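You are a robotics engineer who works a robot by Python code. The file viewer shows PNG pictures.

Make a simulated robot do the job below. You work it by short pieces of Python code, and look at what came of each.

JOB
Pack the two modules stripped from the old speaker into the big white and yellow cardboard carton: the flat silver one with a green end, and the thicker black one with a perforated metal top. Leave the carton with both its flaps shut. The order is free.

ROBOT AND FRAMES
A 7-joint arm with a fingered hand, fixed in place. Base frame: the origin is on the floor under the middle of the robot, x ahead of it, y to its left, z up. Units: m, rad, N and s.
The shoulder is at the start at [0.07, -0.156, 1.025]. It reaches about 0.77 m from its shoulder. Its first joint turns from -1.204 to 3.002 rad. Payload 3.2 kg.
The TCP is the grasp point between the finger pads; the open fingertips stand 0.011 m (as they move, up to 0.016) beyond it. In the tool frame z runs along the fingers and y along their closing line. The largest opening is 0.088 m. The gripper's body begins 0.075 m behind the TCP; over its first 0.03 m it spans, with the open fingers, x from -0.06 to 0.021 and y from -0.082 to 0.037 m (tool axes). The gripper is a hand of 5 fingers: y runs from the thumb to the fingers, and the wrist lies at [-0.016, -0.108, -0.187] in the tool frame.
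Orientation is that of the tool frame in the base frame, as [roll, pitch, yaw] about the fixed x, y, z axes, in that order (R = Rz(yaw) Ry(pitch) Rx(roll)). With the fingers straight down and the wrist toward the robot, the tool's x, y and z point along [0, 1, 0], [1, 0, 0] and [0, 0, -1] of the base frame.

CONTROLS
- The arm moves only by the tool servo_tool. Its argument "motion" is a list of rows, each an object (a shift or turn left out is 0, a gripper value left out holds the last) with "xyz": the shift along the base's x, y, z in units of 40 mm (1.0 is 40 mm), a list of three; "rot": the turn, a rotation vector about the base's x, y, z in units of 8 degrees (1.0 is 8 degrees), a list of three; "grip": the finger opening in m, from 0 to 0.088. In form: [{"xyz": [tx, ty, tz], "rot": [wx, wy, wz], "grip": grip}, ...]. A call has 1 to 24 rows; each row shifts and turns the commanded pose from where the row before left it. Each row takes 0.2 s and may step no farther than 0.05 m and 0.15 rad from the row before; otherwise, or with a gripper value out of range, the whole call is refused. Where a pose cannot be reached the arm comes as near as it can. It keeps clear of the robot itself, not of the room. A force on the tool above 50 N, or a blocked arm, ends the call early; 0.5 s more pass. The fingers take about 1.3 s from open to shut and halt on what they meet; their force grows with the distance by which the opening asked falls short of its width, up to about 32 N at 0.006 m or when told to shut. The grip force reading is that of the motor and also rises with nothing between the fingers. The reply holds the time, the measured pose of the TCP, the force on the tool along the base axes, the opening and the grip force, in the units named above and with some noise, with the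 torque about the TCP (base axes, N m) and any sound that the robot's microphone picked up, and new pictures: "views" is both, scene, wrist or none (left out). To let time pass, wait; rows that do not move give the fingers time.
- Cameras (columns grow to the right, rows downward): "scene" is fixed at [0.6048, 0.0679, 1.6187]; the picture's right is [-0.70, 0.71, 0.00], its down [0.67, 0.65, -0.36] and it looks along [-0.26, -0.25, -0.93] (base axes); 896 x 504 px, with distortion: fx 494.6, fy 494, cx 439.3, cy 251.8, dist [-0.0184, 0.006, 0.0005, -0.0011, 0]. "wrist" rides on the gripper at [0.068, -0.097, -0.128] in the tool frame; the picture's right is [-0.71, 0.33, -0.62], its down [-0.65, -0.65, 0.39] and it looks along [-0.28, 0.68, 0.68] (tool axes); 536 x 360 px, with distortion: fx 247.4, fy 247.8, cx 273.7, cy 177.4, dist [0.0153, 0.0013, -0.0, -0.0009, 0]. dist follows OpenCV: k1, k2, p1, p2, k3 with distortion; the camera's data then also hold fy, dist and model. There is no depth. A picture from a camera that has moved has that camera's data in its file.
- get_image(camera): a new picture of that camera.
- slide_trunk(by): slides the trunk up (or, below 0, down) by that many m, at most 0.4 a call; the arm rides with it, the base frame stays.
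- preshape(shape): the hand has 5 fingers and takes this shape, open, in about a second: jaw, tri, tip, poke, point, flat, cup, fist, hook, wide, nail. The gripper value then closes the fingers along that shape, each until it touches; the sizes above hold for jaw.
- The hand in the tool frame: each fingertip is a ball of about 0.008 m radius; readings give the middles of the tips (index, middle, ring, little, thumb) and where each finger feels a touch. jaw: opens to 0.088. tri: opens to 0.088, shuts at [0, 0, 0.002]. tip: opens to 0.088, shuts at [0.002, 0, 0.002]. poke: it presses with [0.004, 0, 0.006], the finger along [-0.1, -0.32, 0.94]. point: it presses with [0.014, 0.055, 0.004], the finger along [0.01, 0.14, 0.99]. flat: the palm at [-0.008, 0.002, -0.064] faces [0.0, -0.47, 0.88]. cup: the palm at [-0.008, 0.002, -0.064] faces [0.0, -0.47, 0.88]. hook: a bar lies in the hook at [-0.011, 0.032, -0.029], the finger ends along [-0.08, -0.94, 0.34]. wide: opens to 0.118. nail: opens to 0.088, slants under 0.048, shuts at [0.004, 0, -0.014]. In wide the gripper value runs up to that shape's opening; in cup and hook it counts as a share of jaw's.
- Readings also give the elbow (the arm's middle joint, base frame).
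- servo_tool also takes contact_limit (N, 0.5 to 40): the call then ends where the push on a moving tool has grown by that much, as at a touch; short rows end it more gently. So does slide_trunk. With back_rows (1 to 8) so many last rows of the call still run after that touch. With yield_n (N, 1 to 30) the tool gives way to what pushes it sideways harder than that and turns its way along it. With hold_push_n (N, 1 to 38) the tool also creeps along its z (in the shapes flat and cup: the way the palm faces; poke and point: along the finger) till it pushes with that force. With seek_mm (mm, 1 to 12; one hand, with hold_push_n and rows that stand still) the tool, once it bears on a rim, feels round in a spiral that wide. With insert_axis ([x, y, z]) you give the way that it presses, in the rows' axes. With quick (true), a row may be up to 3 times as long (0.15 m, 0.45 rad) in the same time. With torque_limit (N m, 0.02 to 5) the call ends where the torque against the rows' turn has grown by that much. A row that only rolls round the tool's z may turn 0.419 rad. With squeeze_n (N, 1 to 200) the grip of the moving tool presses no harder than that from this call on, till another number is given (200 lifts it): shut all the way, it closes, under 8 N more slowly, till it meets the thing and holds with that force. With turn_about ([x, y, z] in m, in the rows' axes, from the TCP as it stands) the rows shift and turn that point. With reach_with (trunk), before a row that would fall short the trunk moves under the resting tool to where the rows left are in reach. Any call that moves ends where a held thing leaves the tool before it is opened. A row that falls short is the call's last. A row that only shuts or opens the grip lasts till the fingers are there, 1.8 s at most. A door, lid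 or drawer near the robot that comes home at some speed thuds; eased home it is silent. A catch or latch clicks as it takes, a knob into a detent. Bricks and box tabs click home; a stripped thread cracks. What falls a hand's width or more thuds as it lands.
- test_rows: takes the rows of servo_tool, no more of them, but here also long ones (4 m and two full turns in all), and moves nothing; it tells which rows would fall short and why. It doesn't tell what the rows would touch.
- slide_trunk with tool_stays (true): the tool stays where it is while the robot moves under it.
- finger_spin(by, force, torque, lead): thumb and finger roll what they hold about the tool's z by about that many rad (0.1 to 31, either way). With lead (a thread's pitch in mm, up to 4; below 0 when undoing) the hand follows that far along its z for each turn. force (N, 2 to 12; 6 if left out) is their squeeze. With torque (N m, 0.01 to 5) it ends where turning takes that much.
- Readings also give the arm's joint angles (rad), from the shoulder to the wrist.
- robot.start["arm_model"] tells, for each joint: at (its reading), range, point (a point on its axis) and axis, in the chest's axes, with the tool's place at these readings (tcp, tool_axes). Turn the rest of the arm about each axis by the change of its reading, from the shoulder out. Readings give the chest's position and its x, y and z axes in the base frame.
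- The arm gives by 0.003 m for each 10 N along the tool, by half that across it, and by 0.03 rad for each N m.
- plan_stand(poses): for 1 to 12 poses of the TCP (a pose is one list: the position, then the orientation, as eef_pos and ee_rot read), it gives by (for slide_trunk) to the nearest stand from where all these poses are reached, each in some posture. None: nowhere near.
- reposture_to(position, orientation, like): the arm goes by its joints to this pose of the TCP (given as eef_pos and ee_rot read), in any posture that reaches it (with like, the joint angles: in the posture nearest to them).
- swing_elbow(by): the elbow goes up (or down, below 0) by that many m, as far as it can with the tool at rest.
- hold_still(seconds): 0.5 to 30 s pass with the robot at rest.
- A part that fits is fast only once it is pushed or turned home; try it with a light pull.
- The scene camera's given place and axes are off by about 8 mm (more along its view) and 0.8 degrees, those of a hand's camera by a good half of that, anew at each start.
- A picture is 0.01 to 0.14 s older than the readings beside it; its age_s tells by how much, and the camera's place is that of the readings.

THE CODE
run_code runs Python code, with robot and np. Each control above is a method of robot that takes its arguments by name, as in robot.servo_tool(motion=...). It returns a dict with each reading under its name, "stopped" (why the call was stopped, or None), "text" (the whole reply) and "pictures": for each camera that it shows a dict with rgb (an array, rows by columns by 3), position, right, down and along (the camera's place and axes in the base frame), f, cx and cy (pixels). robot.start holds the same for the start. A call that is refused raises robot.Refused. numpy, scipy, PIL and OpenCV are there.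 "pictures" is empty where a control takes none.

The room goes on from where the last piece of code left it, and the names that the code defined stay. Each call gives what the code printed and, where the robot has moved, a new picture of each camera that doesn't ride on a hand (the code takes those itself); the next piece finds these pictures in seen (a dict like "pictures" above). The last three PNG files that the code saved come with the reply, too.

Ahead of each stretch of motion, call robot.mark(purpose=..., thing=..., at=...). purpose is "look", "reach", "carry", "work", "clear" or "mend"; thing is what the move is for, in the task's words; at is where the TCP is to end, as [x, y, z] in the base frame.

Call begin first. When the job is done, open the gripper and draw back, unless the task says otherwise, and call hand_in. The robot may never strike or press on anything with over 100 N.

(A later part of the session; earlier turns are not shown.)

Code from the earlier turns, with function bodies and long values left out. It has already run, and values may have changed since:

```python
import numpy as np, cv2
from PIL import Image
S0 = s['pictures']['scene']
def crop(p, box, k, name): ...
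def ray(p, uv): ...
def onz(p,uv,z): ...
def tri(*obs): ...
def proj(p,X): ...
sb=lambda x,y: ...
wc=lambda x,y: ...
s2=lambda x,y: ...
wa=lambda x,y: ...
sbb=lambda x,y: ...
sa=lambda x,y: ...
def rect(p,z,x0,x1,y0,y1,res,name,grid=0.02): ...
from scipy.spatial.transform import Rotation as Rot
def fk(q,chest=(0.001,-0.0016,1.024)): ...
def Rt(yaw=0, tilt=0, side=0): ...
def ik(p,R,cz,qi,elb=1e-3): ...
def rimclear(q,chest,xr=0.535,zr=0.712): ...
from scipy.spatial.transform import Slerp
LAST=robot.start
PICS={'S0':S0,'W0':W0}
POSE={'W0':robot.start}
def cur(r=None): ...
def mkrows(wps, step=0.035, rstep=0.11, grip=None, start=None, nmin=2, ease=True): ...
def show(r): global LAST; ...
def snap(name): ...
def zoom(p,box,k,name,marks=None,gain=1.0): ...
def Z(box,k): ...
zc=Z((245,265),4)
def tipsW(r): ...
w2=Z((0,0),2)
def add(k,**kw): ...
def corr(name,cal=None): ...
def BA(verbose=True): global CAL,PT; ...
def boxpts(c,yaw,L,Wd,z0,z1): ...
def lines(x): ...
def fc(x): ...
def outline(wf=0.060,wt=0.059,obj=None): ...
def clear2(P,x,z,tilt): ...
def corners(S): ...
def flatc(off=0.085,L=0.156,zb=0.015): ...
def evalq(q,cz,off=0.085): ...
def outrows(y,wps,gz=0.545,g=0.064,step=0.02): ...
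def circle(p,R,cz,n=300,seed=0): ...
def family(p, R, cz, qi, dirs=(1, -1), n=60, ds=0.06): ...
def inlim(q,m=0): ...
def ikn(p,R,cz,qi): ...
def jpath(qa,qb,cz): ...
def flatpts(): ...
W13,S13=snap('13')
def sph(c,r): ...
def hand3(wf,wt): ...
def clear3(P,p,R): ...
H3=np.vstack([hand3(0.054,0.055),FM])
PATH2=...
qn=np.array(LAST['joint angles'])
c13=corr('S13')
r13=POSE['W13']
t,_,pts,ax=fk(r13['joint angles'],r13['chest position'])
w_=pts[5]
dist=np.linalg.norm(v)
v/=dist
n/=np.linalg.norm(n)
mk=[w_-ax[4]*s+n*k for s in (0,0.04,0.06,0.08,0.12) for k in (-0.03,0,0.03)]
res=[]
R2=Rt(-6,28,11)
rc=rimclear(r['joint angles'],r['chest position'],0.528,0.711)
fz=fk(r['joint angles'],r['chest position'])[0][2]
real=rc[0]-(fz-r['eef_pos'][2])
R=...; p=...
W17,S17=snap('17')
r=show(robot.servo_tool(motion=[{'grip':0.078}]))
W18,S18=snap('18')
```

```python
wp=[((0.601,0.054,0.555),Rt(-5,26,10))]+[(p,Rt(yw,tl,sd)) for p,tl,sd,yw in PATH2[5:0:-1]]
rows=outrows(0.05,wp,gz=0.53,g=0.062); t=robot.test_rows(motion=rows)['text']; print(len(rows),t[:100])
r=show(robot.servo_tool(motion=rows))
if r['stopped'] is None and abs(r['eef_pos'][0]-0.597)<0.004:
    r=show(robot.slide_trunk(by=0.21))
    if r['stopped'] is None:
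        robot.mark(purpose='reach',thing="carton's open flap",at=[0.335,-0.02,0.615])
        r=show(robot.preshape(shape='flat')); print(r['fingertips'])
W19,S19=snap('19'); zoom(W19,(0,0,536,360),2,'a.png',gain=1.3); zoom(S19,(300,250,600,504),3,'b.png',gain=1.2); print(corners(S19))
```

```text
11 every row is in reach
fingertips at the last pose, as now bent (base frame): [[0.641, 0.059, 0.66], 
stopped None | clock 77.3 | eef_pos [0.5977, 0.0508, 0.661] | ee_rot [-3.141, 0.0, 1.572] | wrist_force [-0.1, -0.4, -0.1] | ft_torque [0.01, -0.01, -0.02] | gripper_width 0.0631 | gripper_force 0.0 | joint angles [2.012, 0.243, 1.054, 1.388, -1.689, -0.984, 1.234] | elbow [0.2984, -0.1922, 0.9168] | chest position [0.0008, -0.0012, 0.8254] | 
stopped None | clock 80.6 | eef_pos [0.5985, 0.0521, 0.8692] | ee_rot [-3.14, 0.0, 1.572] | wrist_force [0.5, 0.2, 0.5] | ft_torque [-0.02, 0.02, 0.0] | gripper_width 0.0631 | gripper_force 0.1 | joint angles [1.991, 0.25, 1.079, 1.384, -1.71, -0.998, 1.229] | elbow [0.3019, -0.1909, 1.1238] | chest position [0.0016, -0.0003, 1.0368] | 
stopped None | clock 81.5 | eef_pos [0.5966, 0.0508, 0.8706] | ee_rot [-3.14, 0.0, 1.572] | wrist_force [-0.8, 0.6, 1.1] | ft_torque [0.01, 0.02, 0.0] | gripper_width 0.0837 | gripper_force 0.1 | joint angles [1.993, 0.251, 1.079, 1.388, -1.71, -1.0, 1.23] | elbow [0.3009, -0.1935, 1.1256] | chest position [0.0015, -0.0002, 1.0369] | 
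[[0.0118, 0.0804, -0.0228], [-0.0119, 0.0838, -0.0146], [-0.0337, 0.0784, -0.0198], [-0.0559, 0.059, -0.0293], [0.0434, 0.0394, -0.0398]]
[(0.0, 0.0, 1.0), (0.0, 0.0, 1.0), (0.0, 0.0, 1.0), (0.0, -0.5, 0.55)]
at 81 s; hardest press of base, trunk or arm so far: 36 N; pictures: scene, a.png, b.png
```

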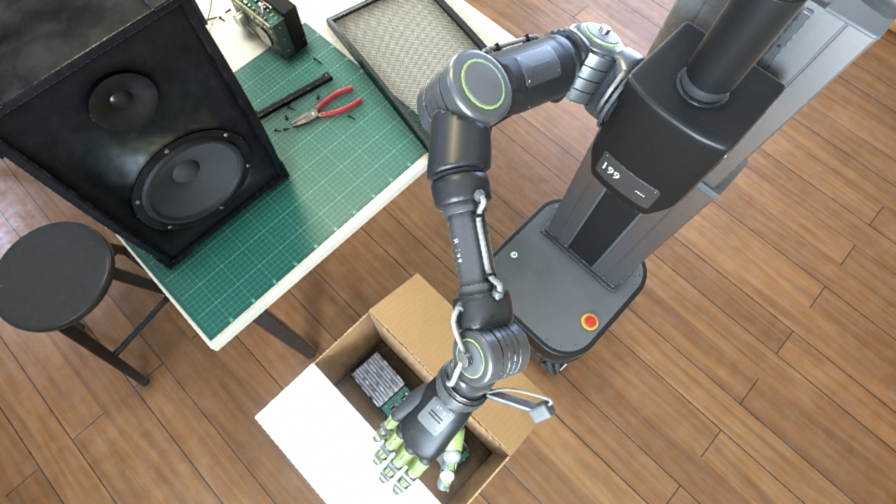

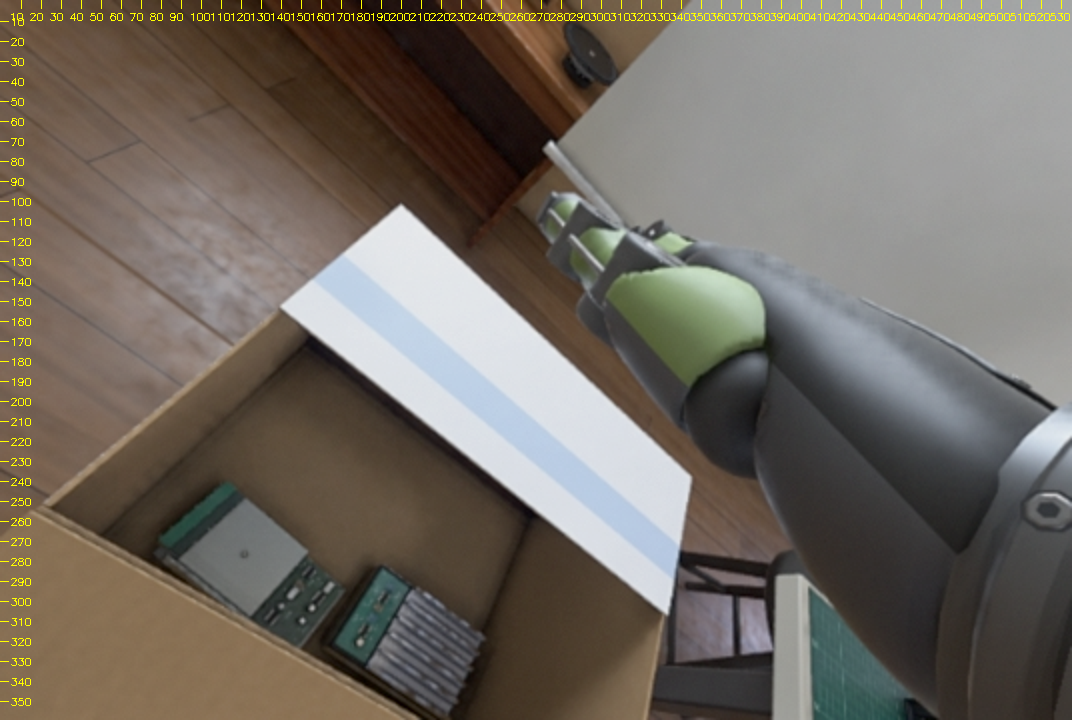

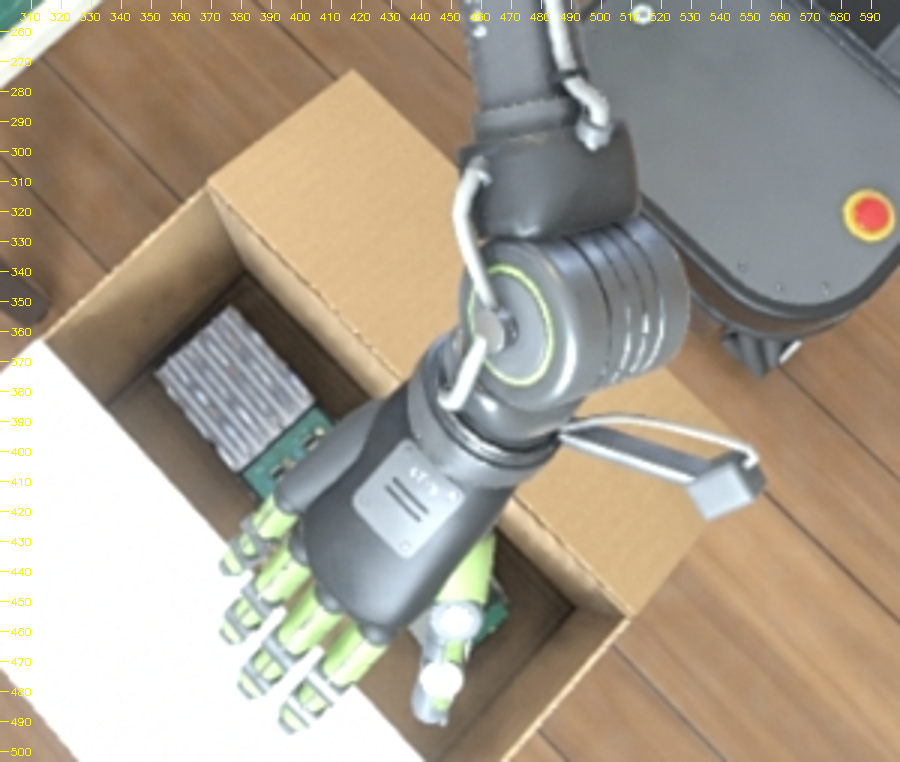

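```python
print('flap corner',tri((corr('W10'),w2(138,455)),(corr('S'),zc(691,31))))
HG=np.array([0.527,0.711]); TIP=np.array([-0.012,0.086,-0.017])
def tcp_for(xz,y,R): 
    o=R@TIP; return np.array([xz[0]-o[0],y,xz[1]-o[2]])
def follow(wps,cz,q,n=4):
    p,R=cur()
    for pt,Rr in wps:
        for s in np.linspace(0,1,n+1)[1:]:
            q=ikn(p+(pt-p)*s,Slerp([0,1],Rot.from_matrix([R,Rr]))(s).as_matrix(),cz,q)
        p,R=pt,Rr; _,_,pts,_=fk(q,(0,0,cz)); print(pt.round(3),q.round(2),inlim(q,0.05),'wrist',pts[5].round(2),'elbow',pts[3].round(2))
yf=-0.04; Rf=Rt(0,-10)
APP=[(tcp_for((0.45,0.79),yf+0.02,Rt(0,-7)),Rt(0,-7)),(tcp_for((0.378,0.725),yf,Rf),Rf),(tcp_for((0.374,0.668),yf,Rf),Rf),(tcp_for((0.423,0.638),yf,Rf),Rf)]
ARC=[]
u=np.array([np.cos(np.radians(28)),-np.sin(np.radians(28))]); nn=np.array([-u[1],u[0]])
for ph,d in ((197,0.032),(186,0.031),(175,0.030),(164,0.029),(152,0.028)):
    e=HG+0.134*np.array([np.cos(np.radians(ph)),np.sin(np.radians(ph))]); ARC.append((tcp_for(e+d*u-0.009*nn,yf,Rf),Rf))
for ps in range(145,15,-12):
    Rr=Rt(0,-10+10*min(1,(150-ps)/110)); ARC.append((tcp_for(HG+0.106*np.array([np.cos(np.radians(ps)),np.sin(np.radians(ps))]),yf,Rr),Rr))
follow(APP+ARC,1.037,np.array(LAST['joint angles']),n=6)
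rows=mkrows(APP,step=0.03); print(len(rows),robot.test_rows(motion=rows)['text'])
print(robot.test_rows(motion=mkrows(APP+ARC,step=0.04))['text'])
```

```text
flap corner (array([ 0.3993, -0.1932,  0.6717]), [0.0008, 0.0008])
[ 0.367 -0.02   0.763] [ 2.07  0.55  0.73  2.51 -2.54 -1.27  2.23] False wrist [ 0.24 -0.03  0.93] elbow [ 0.27 -0.27  1.13]
[ 0.296 -0.04   0.693] [ 1.75  0.37  0.53  2.54 -2.92 -1.58  2.54] False wrist [ 0.16 -0.05  0.86] elbow [ 0.31 -0.23  1.05]
[ 0.292 -0.04   0.636] [ 1.55  0.28  0.48  2.35 -3.02 -1.58  2.61] False wrist [ 0.15 -0.05  0.8 ] elbow [ 0.31 -0.21  1.01]
[ 0.341 -0.04   0.606] [ 1.55  0.28  0.47  2.16 -3.02 -1.39  2.59] False wrist [ 0.2  -0.05  0.77] elbow [ 0.31 -0.21  1.01]
[ 0.341 -0.04   0.617] [ 1.59  0.29  0.48  2.2  -3.01 -1.4   2.58] False wrist [ 0.2  -0.05  0.78] elbow [ 0.31 -0.21  1.02]
[ 0.335 -0.04   0.643] [ 1.66  0.32  0.49  2.3  -2.97 -1.43  2.56] False wrist [ 0.2  -0.05  0.81] elbow [ 0.31 -0.22  1.03]
[ 0.334 -0.04   0.669] [ 1.75  0.36  0.51  2.39 -2.93 -1.43  2.53] False wrist [ 0.19 -0.05  0.83] elbow [ 0.31 -0.23  1.06]
[ 0.338 -0.04   0.695] [ 1.85  0.4   0.53  2.47 -2.87 -1.42  2.49] False wrist [ 0.2  -0.05  0.86] elbow [ 0.3  -0.24  1.08]
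[ 0.347 -0.04   0.721] [ 1.96  0.46  0.56  2.52 -2.8  -1.37  2.43] False wrist [ 0.21 -0.05  0.89] elbow [ 0.29 -0.25  1.1 ]
[ 0.358 -0.04   0.741] [ 2.05  0.51  0.59  2.54 -2.72 -1.31  2.37] False wrist [ 0.22 -0.05  0.91] elbow [ 0.28 -0.26  1.12]
[ 0.372 -0.04   0.759] [ 2.15  0.56  0.61  2.54 -2.62 -1.22  2.29] False wrist [ 0.24 -0.05  0.93] elbow [ 0.27 -0.27  1.14]
[ 0.389 -0.04   0.774] [ 2.22  0.59  0.63  2.5  -2.52 -1.14  2.19] False wrist [ 0.26 -0.05  0.95] elbow [ 0.25 -0.28  1.15]
[ 0.409 -0.04   0.785] [ 2.26  0.61  0.64  2.44 -2.43 -1.06  2.1 ] True wrist [ 0.28 -0.05  0.96] elbow [ 0.25 -0.28  1.16]
[ 0.43  -0.04   0.792] [ 2.28  0.6   0.65  2.37 -2.35 -0.99  2.02] True wrist [ 0.3  -0.05  0.97] elbow [ 0.25 -0.28  1.16]
[ 0.452 -0.04   0.794] [ 2.28  0.59  0.66  2.27 -2.28 -0.93  1.94] True wrist [ 0.33 -0.05  0.97] elbow [ 0.25 -0.28  1.16]
[ 0.473 -0.04   0.791] [ 2.25  0.56  0.66  2.18 -2.22 -0.87  1.87] True wrist [ 0.35 -0.05  0.97] elbow [ 0.25 -0.27  1.16]
[ 0.493 -0.04   0.784] [ 2.21  0.53  0.67  2.07 -2.17 -0.82  1.81] True wrist [ 0.38 -0.05  0.97] elbow [ 0.26 -0.26  1.15]
[ 0.511 -0.04   0.773] [ 2.16  0.49  0.67  1.97 -2.13 -0.77  1.76] True wrist [ 0.4  -0.05  0.96] elbow [ 0.27 -0.26  1.15]
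[ 0.526 -0.04   0.758] [ 2.1   0.45  0.67  1.88 -2.11 -0.73  1.72] True wrist [ 0.42 -0.05  0.94] elbow [ 0.28 -0.25  1.13]
[ 0.537 -0.04   0.739] [ 2.03  0.42  0.66  1.8  -2.14 -0.7   1.73] True wrist [ 0.43 -0.05  0.93] elbow [ 0.29 -0.24  1.12]
18 would fall short: row 11, 12, 13 (row 11: joint 4 at its end (1 is at the shoulder); short by 0.03 m and 0.017 rad; another posture of the arm reaches the last pose; with reach_with the robot looks for a place from which the rows are in reach)
fingertips at the last pose, as now bent (base frame): [[0.417, -0.028, 0.642], [0.422, -0.051, 0.634], [0.415, -0.074, 0.638], [0.395, -0.096, 0.646], [0.373, 0.004, 0.652]]
would fall short: row 8, 9, 10 (row 8: joint 4 at its end (1 is at the shoulder); short by 0.011 m and 0.0 rad; another posture of the arm reaches the last pose; with reach_with the robot looks for a place from which the rows are in reach)
fingertips at the last pose, as now bent (base frame): [[0.618, -0.028, 0.761], [0.622, -0.051, 0.752], [0.616, -0.074, 0.757], [0.597, -0.096, 0.768], [0.577, 0.004, 0.778]]
at 81 s; hardest press of base, trunk or arm so far: 36 N; pictures: scene
```

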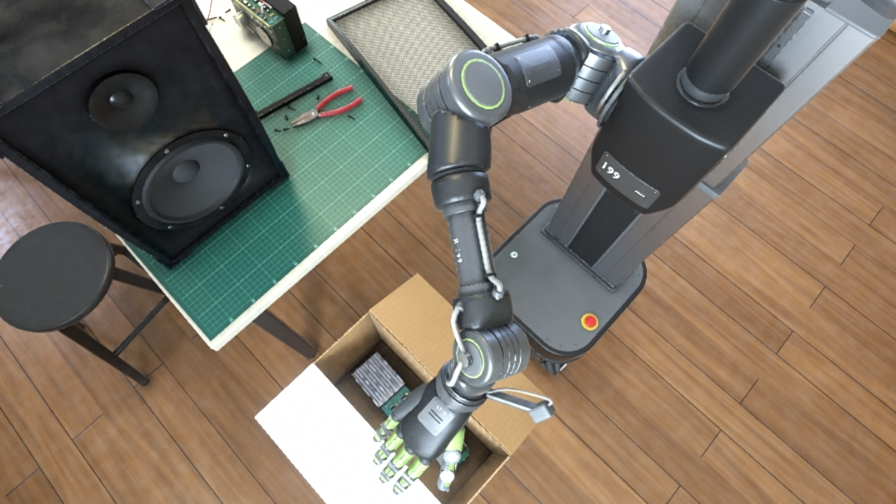

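```python
c1=corr('S1'); c2=dict(corr('S1')); c2['position']=c2['position']+[0,0,0.1795]
print('chest label at cz=1.0246',tri((c1,(607,169)),(c2,(575,218))), 'bottom front',tri((c1,(645,215)),(c2,(608,253))))
def plan(yf,tl,yw=0):
    Rf=Rt(yw,tl); sl=38+tl
    u=np.array([np.cos(np.radians(sl)),-np.sin(np.radians(sl))]); nn=np.array([-u[1],u[0]])
    e0=np.array([0.3995,0.670]); t0=e0+0.034*u-0.018*nn
    APP=[(tcp_for((0.46,0.79),yf,Rt(yw*0.7,tl*0.7)),Rt(yw*0.7,tl*0.7)),(tcp_for((0.385,0.72),yf,Rf),Rf),(tcp_for((0.377,0.69),yf,Rf),Rf),(tcp_for(t0-0.045*u,yf,Rf),Rf),(tcp_for(t0,yf,Rf),Rf)]
    ARC=[]
    for ph,d in zip(np.linspace(197,180-sl,5),np.linspace(0.033,0.028,5)):
        e=HG+0.134*np.array([np.cos(np.radians(ph)),np.sin(np.radians(ph))]); ARC.append((tcp_for(e+d*u-0.009*nn,yf,Rf),Rf))
    for ps in np.linspace(180-sl-7,22,11):
        Rr=Rt(yw,tl*(1-min(1,(150-ps)/110))); ARC.append((tcp_for(HG+0.106*np.array([np.cos(np.radians(ps)),np.sin(np.radians(ps))]),yf,Rr),Rr))
    return APP,ARC
for yf,tl in ((0.04,-6),(0.07,-6),(0.10,-6)):
    APP,ARC=plan(yf,tl); print(yf,tl); follow(APP+ARC[::3],1.037,np.array(LAST['joint angles']),n=6)
    print(robot.test_rows(motion=mkrows(APP,step=0.03))['text'].split('fingertips')[0],robot.test_rows(motion=mkrows(APP+ARC,step=0.04))['text'].split('fingertips')[0])
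```

```text
chest label at cz=1.0246 (array([ 0.1405, -0.0294,  0.9605]), [0.0016, 0.0016]) bottom front (array([0.1149, 0.0576, 0.889 ]), [0.002, 0.002])
0.04 -6
[0.375 0.04  0.767] [ 2.05  0.31  0.9   2.33 -2.29 -1.24  2.23] True wrist [0.25 0.03 0.95] elbow [ 0.29 -0.21  1.13]
[0.301 0.04  0.694] [ 1.79  0.06  0.78  2.35 -2.52 -1.48  2.57] True wrist [0.17 0.03 0.87] elbow [ 0.32 -0.15  1.07]
[0.293 0.04  0.664] [ 1.69 -0.01  0.71  2.28 -2.58 -1.49  2.63] True wrist [0.17 0.03 0.84] elbow [ 0.32 -0.13  1.05]
[0.297 0.04  0.635] [ 1.61 -0.04  0.65  2.18 -2.64 -1.46  2.65] True wrist [0.17 0.03 0.81] elbow [ 0.32 -0.13  1.03]
[0.335 0.04  0.611] [ 1.6  -0.03  0.6   2.04 -2.67 -1.33  2.61] True wrist [0.21 0.03 0.79] elbow [ 0.32 -0.13  1.02]
[0.338 0.04  0.621] [ 1.63 -0.02  0.62  2.07 -2.65 -1.32  2.6 ] True wrist [0.21 0.03 0.8 ] elbow [ 0.32 -0.13  1.03]
[0.337 0.04  0.707] [ 1.89  0.11  0.78  2.32 -2.48 -1.35  2.5 ] True wrist [0.21 0.03 0.88] elbow [ 0.31 -0.16  1.1 ]
[0.376 0.04  0.769] [ 2.09  0.28  0.88  2.34 -2.28 -1.22  2.26] True wrist [0.25 0.03 0.95] elbow [ 0.29 -0.2   1.14]
[0.436 0.04  0.795] [ 2.14  0.35  0.89  2.16 -2.13 -1.07  2.  ] True wrist [0.32 0.03 0.98] elbow [ 0.28 -0.22  1.15]
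[0.498 0.04  0.782] [ 2.05  0.31  0.87  1.89 -2.05 -0.94  1.8 ] True wrist [0.39 0.03 0.97] elbow [ 0.29 -0.21  1.13]
[0.539 0.04  0.734] [ 1.89  0.23  0.83  1.63 -2.07 -0.83  1.73] True wrist [0.43 0.03 0.92] elbow [ 0.31 -0.19  1.1 ]
every row is in reach
 every row is in reach

0.07 -6
[0.375 0.07  0.767] [ 2.03  0.19  0.95  2.24 -2.22 -1.25  2.24] True wrist [0.25 0.06 0.95] elbow [ 0.3  -0.18  1.13]
[0.301 0.07  0.694] [ 1.8  -0.06  0.83  2.26 -2.41 -1.46  2.59] True wrist [0.17 0.06 0.87] elbow [ 0.31 -0.12  1.07]
[0.293 0.07  0.664] [ 1.71 -0.13  0.76  2.2  -2.47 -1.46  2.64] True wrist [0.17 0.06 0.84] elbow [ 0.31 -0.1   1.05]
[0.297 0.07  0.635] [ 1.63 -0.17  0.69  2.1  -2.52 -1.43  2.66] True wrist [0.17 0.06 0.81] elbow [ 0.31 -0.1   1.03]
[0.335 0.07  0.611] [ 1.61 -0.16  0.63  1.96 -2.56 -1.3   2.62] True wrist [0.21 0.06 0.79] elbow [ 0.31 -0.1   1.02]
[0.338 0.07  0.621] [ 1.64 -0.14  0.65  1.99 -2.55 -1.3   2.61] True wrist [0.21 0.06 0.8 ] elbow [ 0.31 -0.1   1.03]
[0.337 0.07  0.707] [ 1.89 -0.01  0.83  2.23 -2.38 -1.34  2.51] True wrist [0.21 0.06 0.88] elbow [ 0.31 -0.13  1.1 ]
[0.376 0.07  0.769] [ 2.07  0.16  0.93  2.25 -2.2  -1.23  2.27] True wrist [0.25 0.06 0.95] elbow [ 0.3  -0.17  1.14]
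[0.436 0.07  0.795] [ 2.11  0.24  0.94  2.08 -2.08 -1.09  2.01] True wrist [0.32 0.06 0.98] elbow [ 0.29 -0.19  1.15]
[0.498 0.07  0.782] [ 2.02  0.22  0.91  1.81 -2.01 -0.97  1.81] True wrist [0.39 0.06 0.97] elbow [ 0.3  -0.19  1.13]
[0.539 0.07  0.734] [ 1.86  0.13  0.86  1.55 -2.03 -0.86  1.73] True wrist [0.43 0.06 0.92] elbow [ 0.31 -0.17  1.09]
every row is in reach
 every row is in reach

0.1 -6
[0.375 0.1   0.767] [ 2.01  0.08  1.    2.14 -2.15 -1.26  2.24] True wrist [0.25 0.09 0.95] elbow [ 0.3  -0.15  1.13]
[0.301 0.1   0.694] [ 1.81 -0.17  0.88  2.17 -2.32 -1.43  2.58] True wrist [0.17 0.09 0.87] elbow [ 0.31 -0.09  1.08]
[0.293 0.1   0.664] [ 1.72 -0.24  0.8   2.1  -2.37 -1.43  2.63] True wrist [0.17 0.09 0.84] elbow [ 0.31 -0.08  1.05]
[0.297 0.1   0.635] [ 1.65 -0.28  0.72  2.01 -2.42 -1.4   2.66] True wrist [0.17 0.09 0.81] elbow [ 0.3  -0.07  1.03]
[0.335 0.1   0.611] [ 1.61 -0.27  0.66  1.87 -2.46 -1.28  2.61] True wrist [0.21 0.09 0.79] elbow [ 0.31 -0.07  1.03]
[0.338 0.1   0.621] [ 1.65 -0.25  0.68  1.9  -2.45 -1.27  2.6 ] True wrist [0.21 0.09 0.8 ] elbow [ 0.31 -0.08  1.03]
[0.337 0.1   0.707] [ 1.89 -0.12  0.87  2.13 -2.29 -1.32  2.5 ] True wrist [0.21 0.09 0.88] elbow [ 0.31 -0.1   1.1 ]
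[0.376 0.1   0.769] [ 2.05  0.05  0.98  2.15 -2.14 -1.24  2.27] True wrist [0.25 0.09 0.95] elbow [ 0.3  -0.14  1.14]
[0.436 0.1   0.795] [ 2.08  0.14  0.99  1.99 -2.03 -1.11  2.01] True wrist [0.32 0.09 0.98] elbow [ 0.29 -0.17  1.15]
[0.498 0.1   0.782] [ 1.99  0.12  0.95  1.72 -1.97 -0.99  1.8 ] True wrist [0.39 0.09 0.97] elbow [ 0.3  -0.16  1.12]
[0.539 0.1   0.734] [ 1.83  0.04  0.89  1.46 -1.99 -0.89  1.71] True wrist [0.43 0.09 0.92] elbow [ 0.31 -0.14  1.08]
every row is in reach
 every row is in reach
at 81 s; hardest press of base, trunk or arm so far: 36 N; pictures: scene
```

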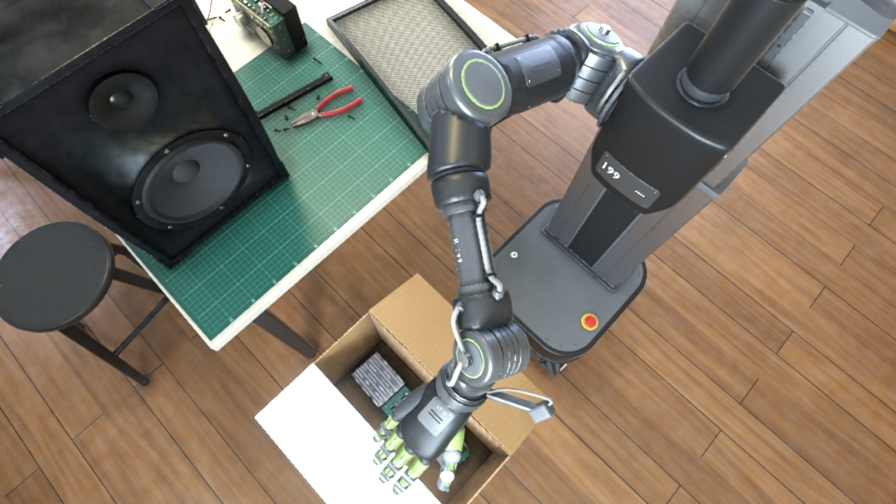

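```python
TIP=np.array([-0.012,0.084,-0.015]); yf=0.055; Rf=Rt(0,-12); sl=30
u=np.array([np.cos(np.radians(sl)),-np.sin(np.radians(sl))]); nn=np.array([-u[1],u[0]])
t0=np.array([0.3995,0.670])+0.036*u-0.021*nn; print(t0)
APP=[(tcp_for(xz,yf,Rt(0,tl)),Rt(0,tl)) for xz,tl in (((0.47,0.79),6),((0.392,0.725),9),((0.376,0.69),7),((0.378,0.658),1),((0.395,0.642),-7),(t0,-12))]
follow(APP,1.037,np.array(LAST['joint angles']),n=6)
rows=mkrows(APP,step=0.028,rstep=0.09); t=robot.test_rows(motion=rows)['text']; print(len(rows),t)
if t.startswith('every'):
    robot.mark(purpose='reach',thing="carton's open flap",at=APP[-1][0].tolist())
    r=show(robot.servo_tool(motion=rows)); print(tipsW(r))
    W20,S20=snap('20'); zoom(W20,(0,0,536,360),2,'a.png',gain=1.3); zoom(S20,(350,200,620,504),3,'b.png',gain=1.2); print(corners(S20))
```

```text
[0.4202 0.6338]
[0.385 0.055 0.784] [ 2.08  0.35  0.99  2.2  -1.98 -1.12  1.95] True wrist [0.3  0.04 0.98] elbow [ 0.29 -0.22  1.14]
[0.307 0.055 0.723] [ 1.94  0.22  0.92  2.32 -2.15 -1.19  2.26] True wrist [0.23 0.04 0.92] elbow [ 0.31 -0.19  1.11]
[0.291 0.055 0.685] [ 1.83  0.11  0.84  2.29 -2.31 -1.24  2.41] True wrist [0.21 0.04 0.88] elbow [ 0.32 -0.16  1.08]
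[0.294 0.055 0.644] [ 1.69 -0.02  0.73  2.19 -2.49 -1.32  2.56] True wrist [0.19 0.04 0.83] elbow [ 0.32 -0.13  1.05]
[0.313 0.055 0.617] [ 1.58 -0.11  0.63  2.06 -2.62 -1.41  2.65] True wrist [0.18 0.04 0.79] elbow [ 0.31 -0.11  1.02]
[0.341 0.055 0.602] [ 1.53 -0.15  0.57  1.94 -2.69 -1.42  2.68] True wrist [0.2  0.04 0.76] elbow [ 0.31 -0.1   1.  ]
19 every row is in reach
fingertips at the last pose, as now bent (base frame): [[0.415, 0.067, 0.64], [0.421, 0.044, 0.633], [0.414, 0.021, 0.636], [0.393, -0.001, 0.643], [0.372, 0.099, 0.648]]
stopped None | clock 86.0 | eef_pos [0.3425, 0.0541, 0.6038] | ee_rot [2.931, 0.004, 1.571] | wrist_force [0.1, -0.4, -0.3] | ft_torque [0.03, -0.02, -0.02] | gripper_width 0.0 | gripper_force 0.1 | joint angles [1.536, -0.138, 0.574, 1.946, -2.688, -1.417, 2.667] | elbow [0.3109, -0.1052, 1.0061] | chest position [0.0008, -0.0002, 1.0377] | 
[[ 0.4172  0.0676  0.6445]
 [ 0.4258  0.043   0.6425]
 [ 0.4163  0.0207  0.6413]
 [ 0.3959 -0.0036  0.6504]
 [ 0.3768  0.0918  0.6535]]
[(-0.25, 0.0, 1.0), (0.0, 0.25, 1.0), (0.0, 0.5, 0.98), (1.0, 0.25, 0.96)]
at 86 s; hardest press of base, trunk or arm so far: 36 N; pictures: scene, a.png, b.png
```

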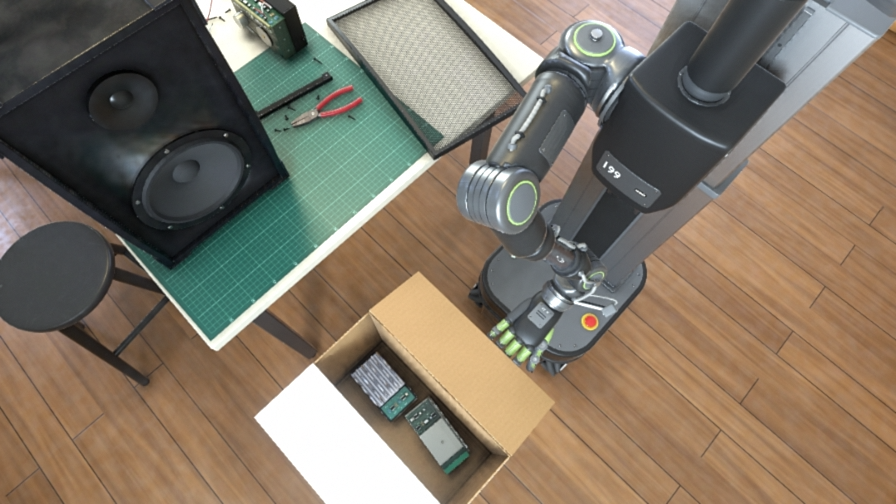

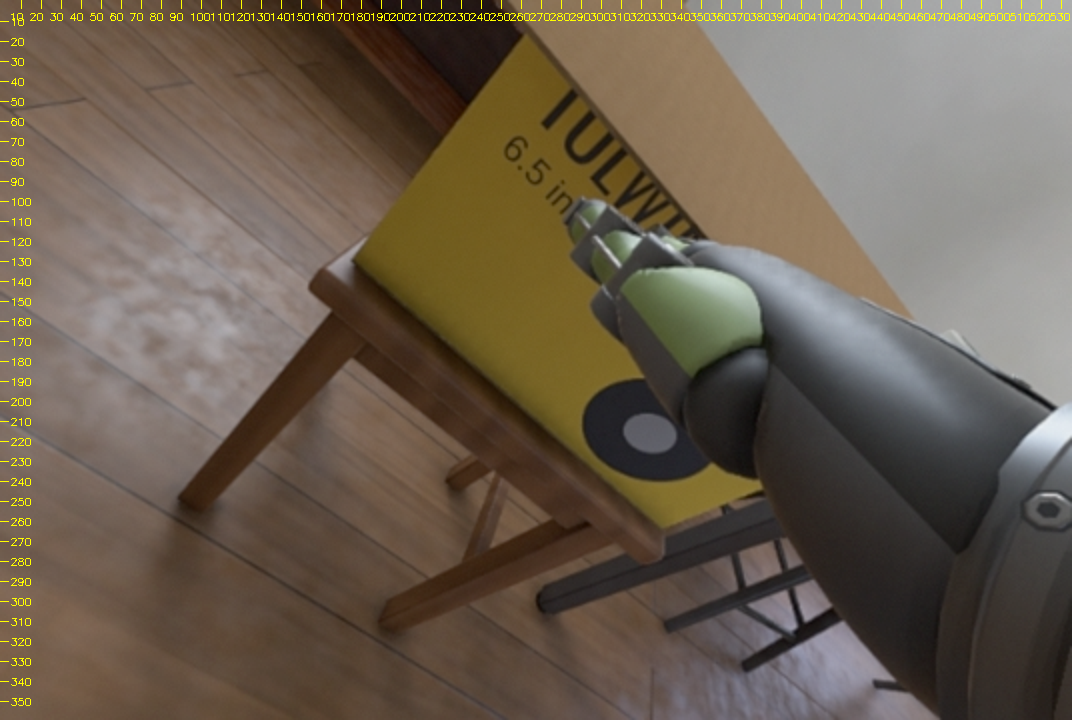

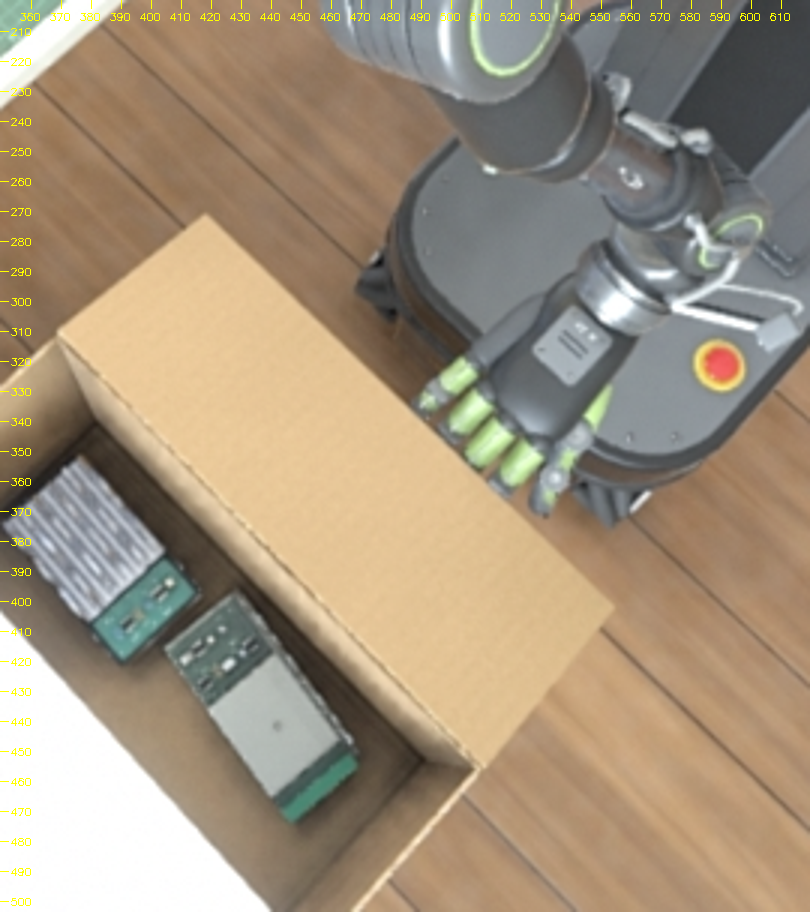

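```python
print(LAST['fingertips'])
TIP=np.array(LAST['fingertips'][1]); tip0=tipsW(LAST)[1][[0,2]]
E=lambda ph:HG+0.134*np.array([np.cos(np.radians(ph)),np.sin(np.radians(ph))])
off=tip0-E(194); print(TIP,tip0,off)
ARC1=[(tcp_for(E(ph)+off+k*np.array([-0.003,0.002]),yf,Rf),Rf) for ph,k in ((184,0.25),(174,0.5),(164,0.75),(154,1))]
C=lambda ps,rho=0.108:HG+rho*np.array([np.cos(np.radians(ps)),np.sin(np.radians(ps))])
print(E(154)+off,np.linalg.norm(E(154)+off+[-0.003,0.002]-HG))
ARC1+=[(tcp_for(C(ps,rho),yf,Rt(0,tl)),Rt(0,tl)) for ps,rho,tl in ((152,0.111,-11),(141,0.109,-10),(130,0.108,-9),(120,0.108,-8))]
rows=mkrows(ARC1,step=0.016); t=robot.test_rows(motion=rows)['text']; print(len(rows),t)
if t.startswith('every'):
    robot.mark(purpose='work',thing="carton's open flap",at=tcp_for((0.634,0.722),yf,Rt(0)).tolist())
    r=show(robot.servo_tool(motion=rows)); print(tipsW(r))
    W21,S21=snap('21'); zoom(W21,(0,0,536,360),2,'a.png',gain=1.3); print(corners(S21))
```

```text
[[0.0133, 0.0816, -0.0242], [-0.0113, 0.0895, -0.0204], [-0.0336, 0.08, -0.0211], [-0.0579, 0.0619, -0.0342], [0.0375, 0.044, -0.0416]]
[-0.0113  0.0895 -0.0204] [0.4258 0.6425] [ 0.0288 -0.0361]
[0.4353 0.7337] 0.09781828644243842
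14 every row is in reach
fingertips at the last pose, as now bent (base frame): [[0.463, 0.069, 0.805], [0.473, 0.045, 0.802], [0.463, 0.022, 0.801], [0.443, -0.002, 0.812], [0.424, 0.094, 0.817]]
stopped None | clock 90.0 | eef_pos [0.3856, 0.0556, 0.7703] | ee_rot [3.002, -0.002, 1.569] | wrist_force [0.6, -0.9, 0.4] | ft_torque [-0.01, 0.02, -0.02] | gripper_width 0.0 | gripper_force 0.0 | joint angles [2.056, 0.223, 0.913, 2.288, -2.299, -1.279, 2.281] | elbow [0.2963, -0.19, 1.1356] | chest position [0.0008, -0.0015, 1.0344] | 
[[ 0.4623  0.0677  0.8049]
 [ 0.4714  0.0441  0.8029]
 [ 0.4623  0.0211  0.8038]
 [ 0.442  -0.0025  0.8127]
 [ 0.4235  0.0929  0.8177]]
[(-0.25, 0.0, 1.0), (0.0, 0.25, 1.0), (-0.25, 1.0, 0.9), (6.5, -8.0, 0.62)]
at 90 s; hardest press of base, trunk or arm so far: 36 N; pictures: scene, a.png
```

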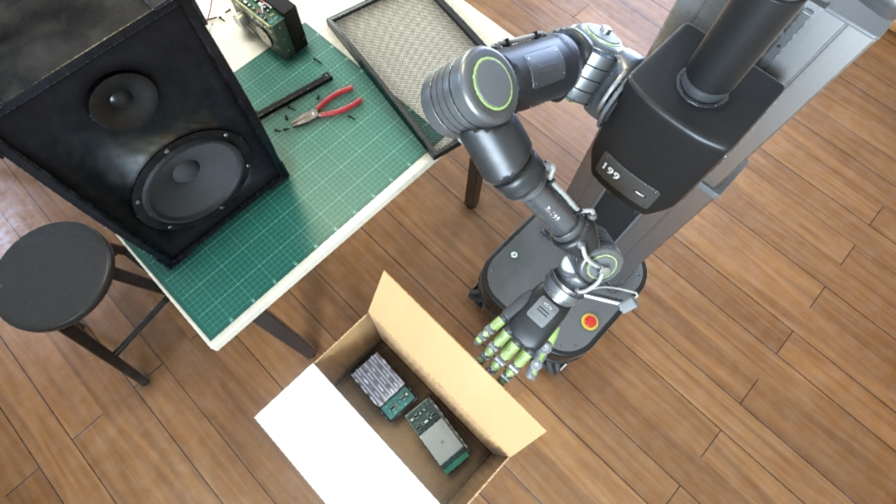

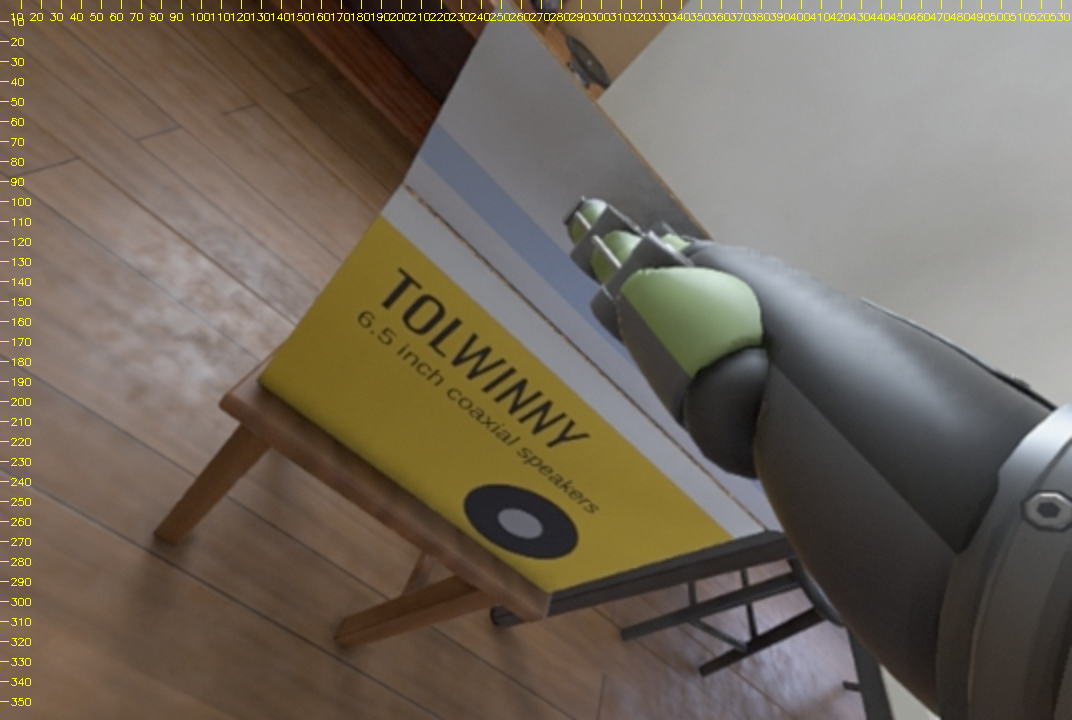

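```python
ARC2=[(tcp_for(C(ps,0.107),yf,Rt(0,tl)),Rt(0,tl)) for ps,tl in zip(np.linspace(110,18,10),np.linspace(-7,2,10))]
rows=mkrows(ARC2,step=0.016); t=robot.test_rows(motion=rows)['text']; print(len(rows),t)
if t.startswith('every'):
    r=show(robot.servo_tool(motion=rows)); print(tipsW(r)); print(r['text'][-400:])
    W22,S22=snap('22'); zoom(W22,(0,0,536,360),2,'a.png',gain=1.3); print(corners(S22))
```

```text
14 every row is in reach
fingertips at the last pose, as now bent (base frame): [[0.621, 0.068, 0.747], [0.63, 0.045, 0.743], [0.621, 0.022, 0.745], [0.603, -0.002, 0.758], [0.585, 0.094, 0.766]]
stopped None | clock 93.8 | eef_pos [0.5373, 0.0574, 0.7254] | ee_rot [-3.107, -0.003, 1.571] | wrist_force [0.1, 0.6, 0.8] | ft_torque [0.02, -0.05, -0.01] | gripper_width 0.0 | gripper_force 0.1 | joint angles [1.847, 0.18, 0.862, 1.562, -2.009, -0.848, 1.676] | elbow [0.3145, -0.1768, 1.0863] | chest position [0.0017, -0.0003, 1.0366] | 
[[ 0.6188  0.0697  0.7462]
 [ 0.6275  0.0461  0.7427]
 [ 0.6187  0.0231  0.7451]
 [ 0.6004 -0.0006  0.7573]
 [ 0.5827  0.0948  0.7656]]
044, -0.0416]]
joint angles: [1.847, 0.18, 0.862, 1.562, -2.009, -0.848, 1.676]
elbow: [0.3145, -0.1768, 1.0863]
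joints allow a turn about the tool's z of: [1.222, -0.524]
trunk travel left (down, up): [-0.662, 0.178]
chest position: [0.0017, -0.0003, 1.0366]
chest axes: [[1.0, 0.0, -0.001], [0.0, 1.0, 0.0005], [0.001, -0.0005, 1.0]]
hardest press of base, trunk or arm so far: 36 N
stops so far: 1
[(-0.25, 0.0, 1.0), (-8.0, 8.0, 0.71), (-8.0, 8.0, 0.09), (5.0, -7.25, 0.6)]
at 94 s; hardest press of base, trunk or arm so far: 36 N; pictures: scene, a.png
```

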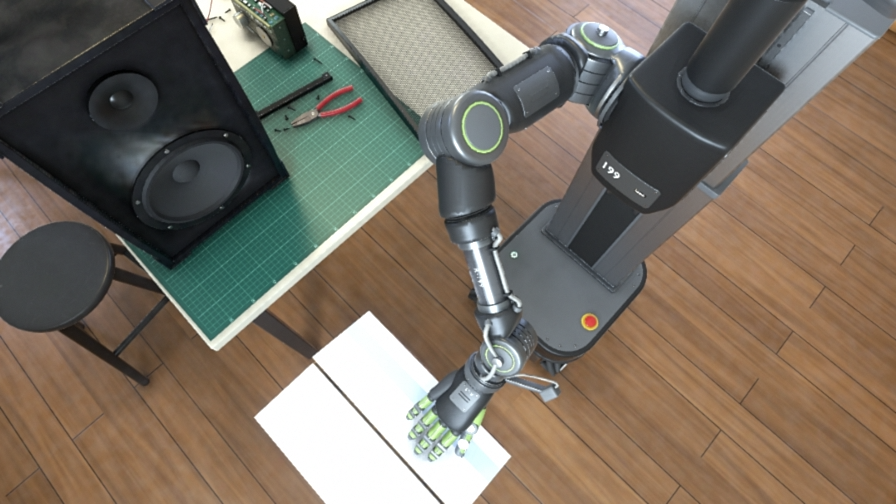

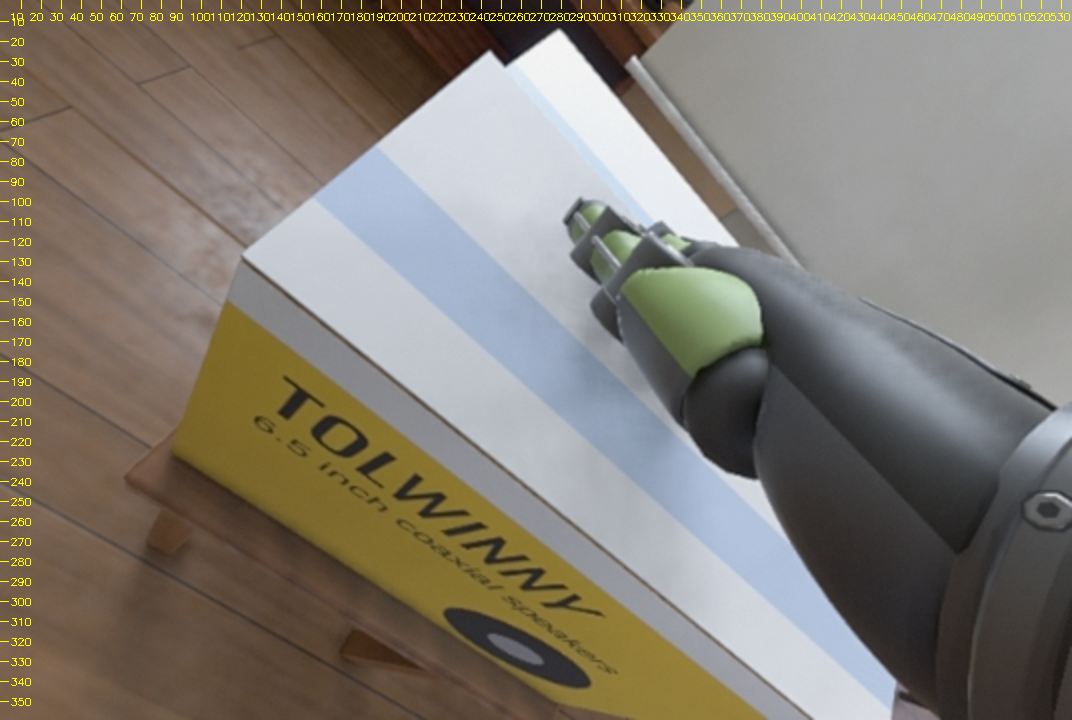

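```python
r=show(robot.servo_tool(motion=mkrows([(tcp_for((0.632,0.718),yf+0.002,Rt(0,2)),Rt(0,2))],step=0.006,ease=False),contact_limit=2.5)); print(tipsW(r))
W23,S23=snap('23'); zoom(W23,(0,0,536,360),2,'a.png',gain=1.0); zoom(S23,(240,290,540,504),3,'b.png',gain=0.6)
```

```text
stopped None | clock 95.2 | eef_pos [0.5445, 0.0558, 0.7028] | ee_rot [-3.106, -0.001, 1.57] | wrist_force [0.0, -0.8, 0.7] | ft_torque [-0.03, 0.01, 0.0] | gripper_width 0.0 | gripper_force 0.1 | joint angles [1.789, 0.15, 0.833, 1.496, -2.042, -0.808, 1.691] | elbow [0.3163, -0.1722, 1.0726] | chest position [0.0018, -0.0002, 1.0366] | 
[[ 0.626   0.068   0.7235]
 [ 0.6347  0.0444  0.72  ]
 [ 0.6259  0.0214  0.7225]
 [ 0.6075 -0.0022  0.7347]
 [ 0.59    0.0932  0.7428]]
at 95 s; hardest press of base, trunk or arm so far: 36 N; pictures: scene, a.png, b.png
```

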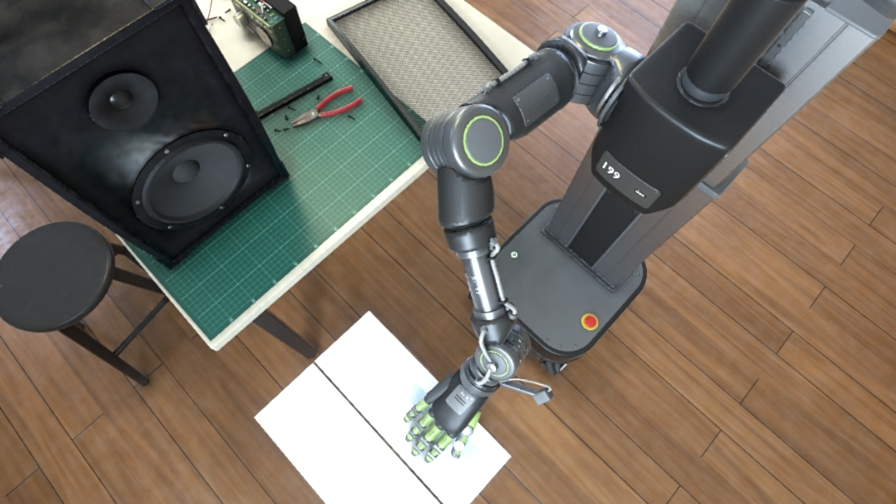

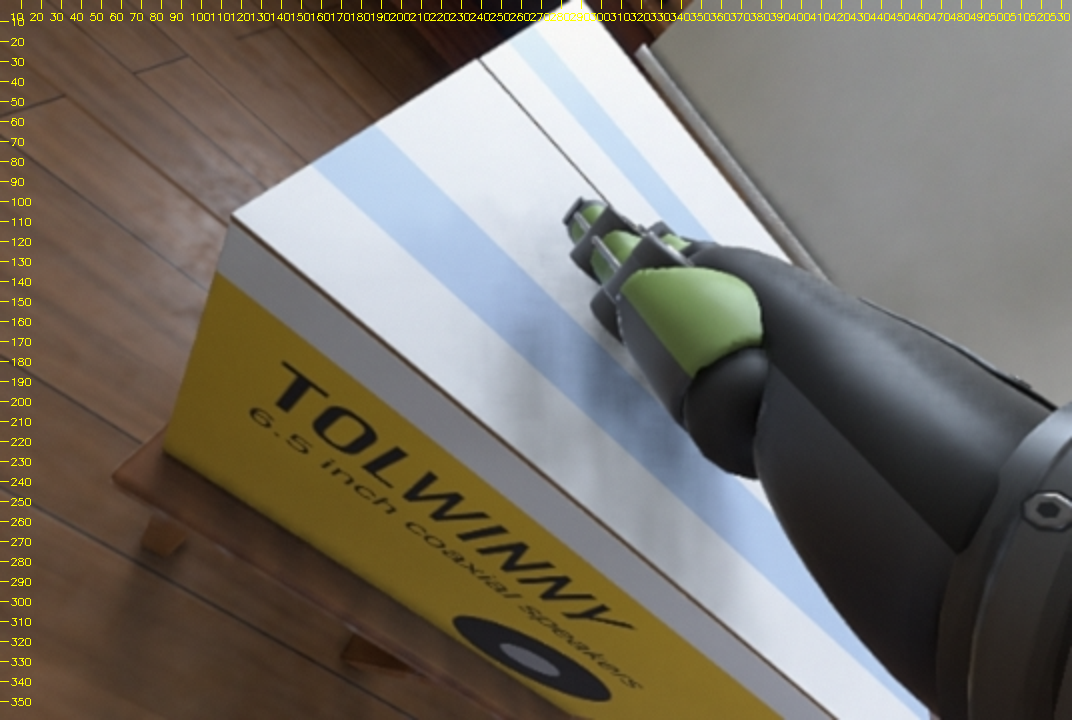

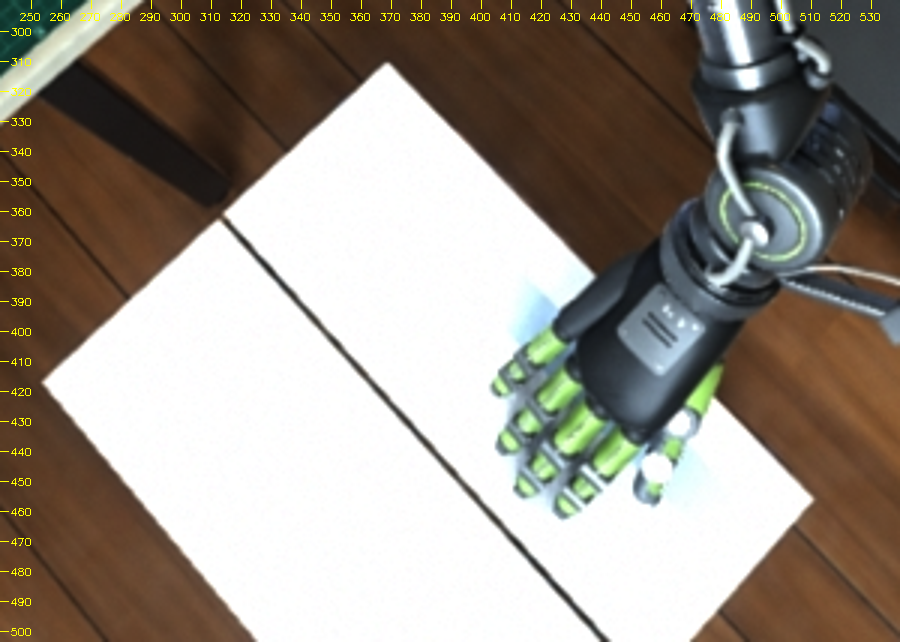

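```python
p,R=cur(); end=p+[-0.05,-0.01,0.15]
robot.mark(purpose='clear',thing='carton',at=end.tolist())
rows=mkrows([(p+[-0.003,0,0.04],R),(end,R)],step=0.03,grip=0.088)
r=show(robot.servo_tool(motion=rows)); print(r['fingertips'])
import time; time.sleep(1.5)
W24,S24=snap('24'); zoom(W24,(0,0,536,360),2,'a.png',gain=1.0); zoom(S24,(240,290,540,504),3,'b.png',gain=0.6)
d=np.abs(S24['rgb'].astype(int)-S0['rgb'].astype(int)).sum(2); Image.fromarray(np.clip(d*2,0,255).astype(np.uint8)).save('c.png')
```

```text
stopped None | clock 97.0 | eef_pos [0.4942, 0.0463, 0.8506] | ee_rot [-3.106, -0.003, 1.571] | wrist_force [-0.5, -0.5, -0.1] | ft_torque [-0.02, 0.01, 0.0] | gripper_width 0.0 | gripper_force 0.0 | joint angles [2.178, 0.375, 0.988, 1.89, -1.78, -1.019, 1.576] | elbow [0.2734, -0.2271, 1.162] | chest position [0.0004, 0.0001, 1.0364] | 
[[0.0123, 0.0807, -0.0236], [-0.0113, 0.0895, -0.0204], [-0.0343, 0.0807, -0.0226], [-0.0579, 0.0619, -0.0342], [0.0375, 0.044, -0.0416]]
at 97 s; hardest press of base, trunk or arm so far: 36 N; pictures: scene, a.png, b.png, c.png
```

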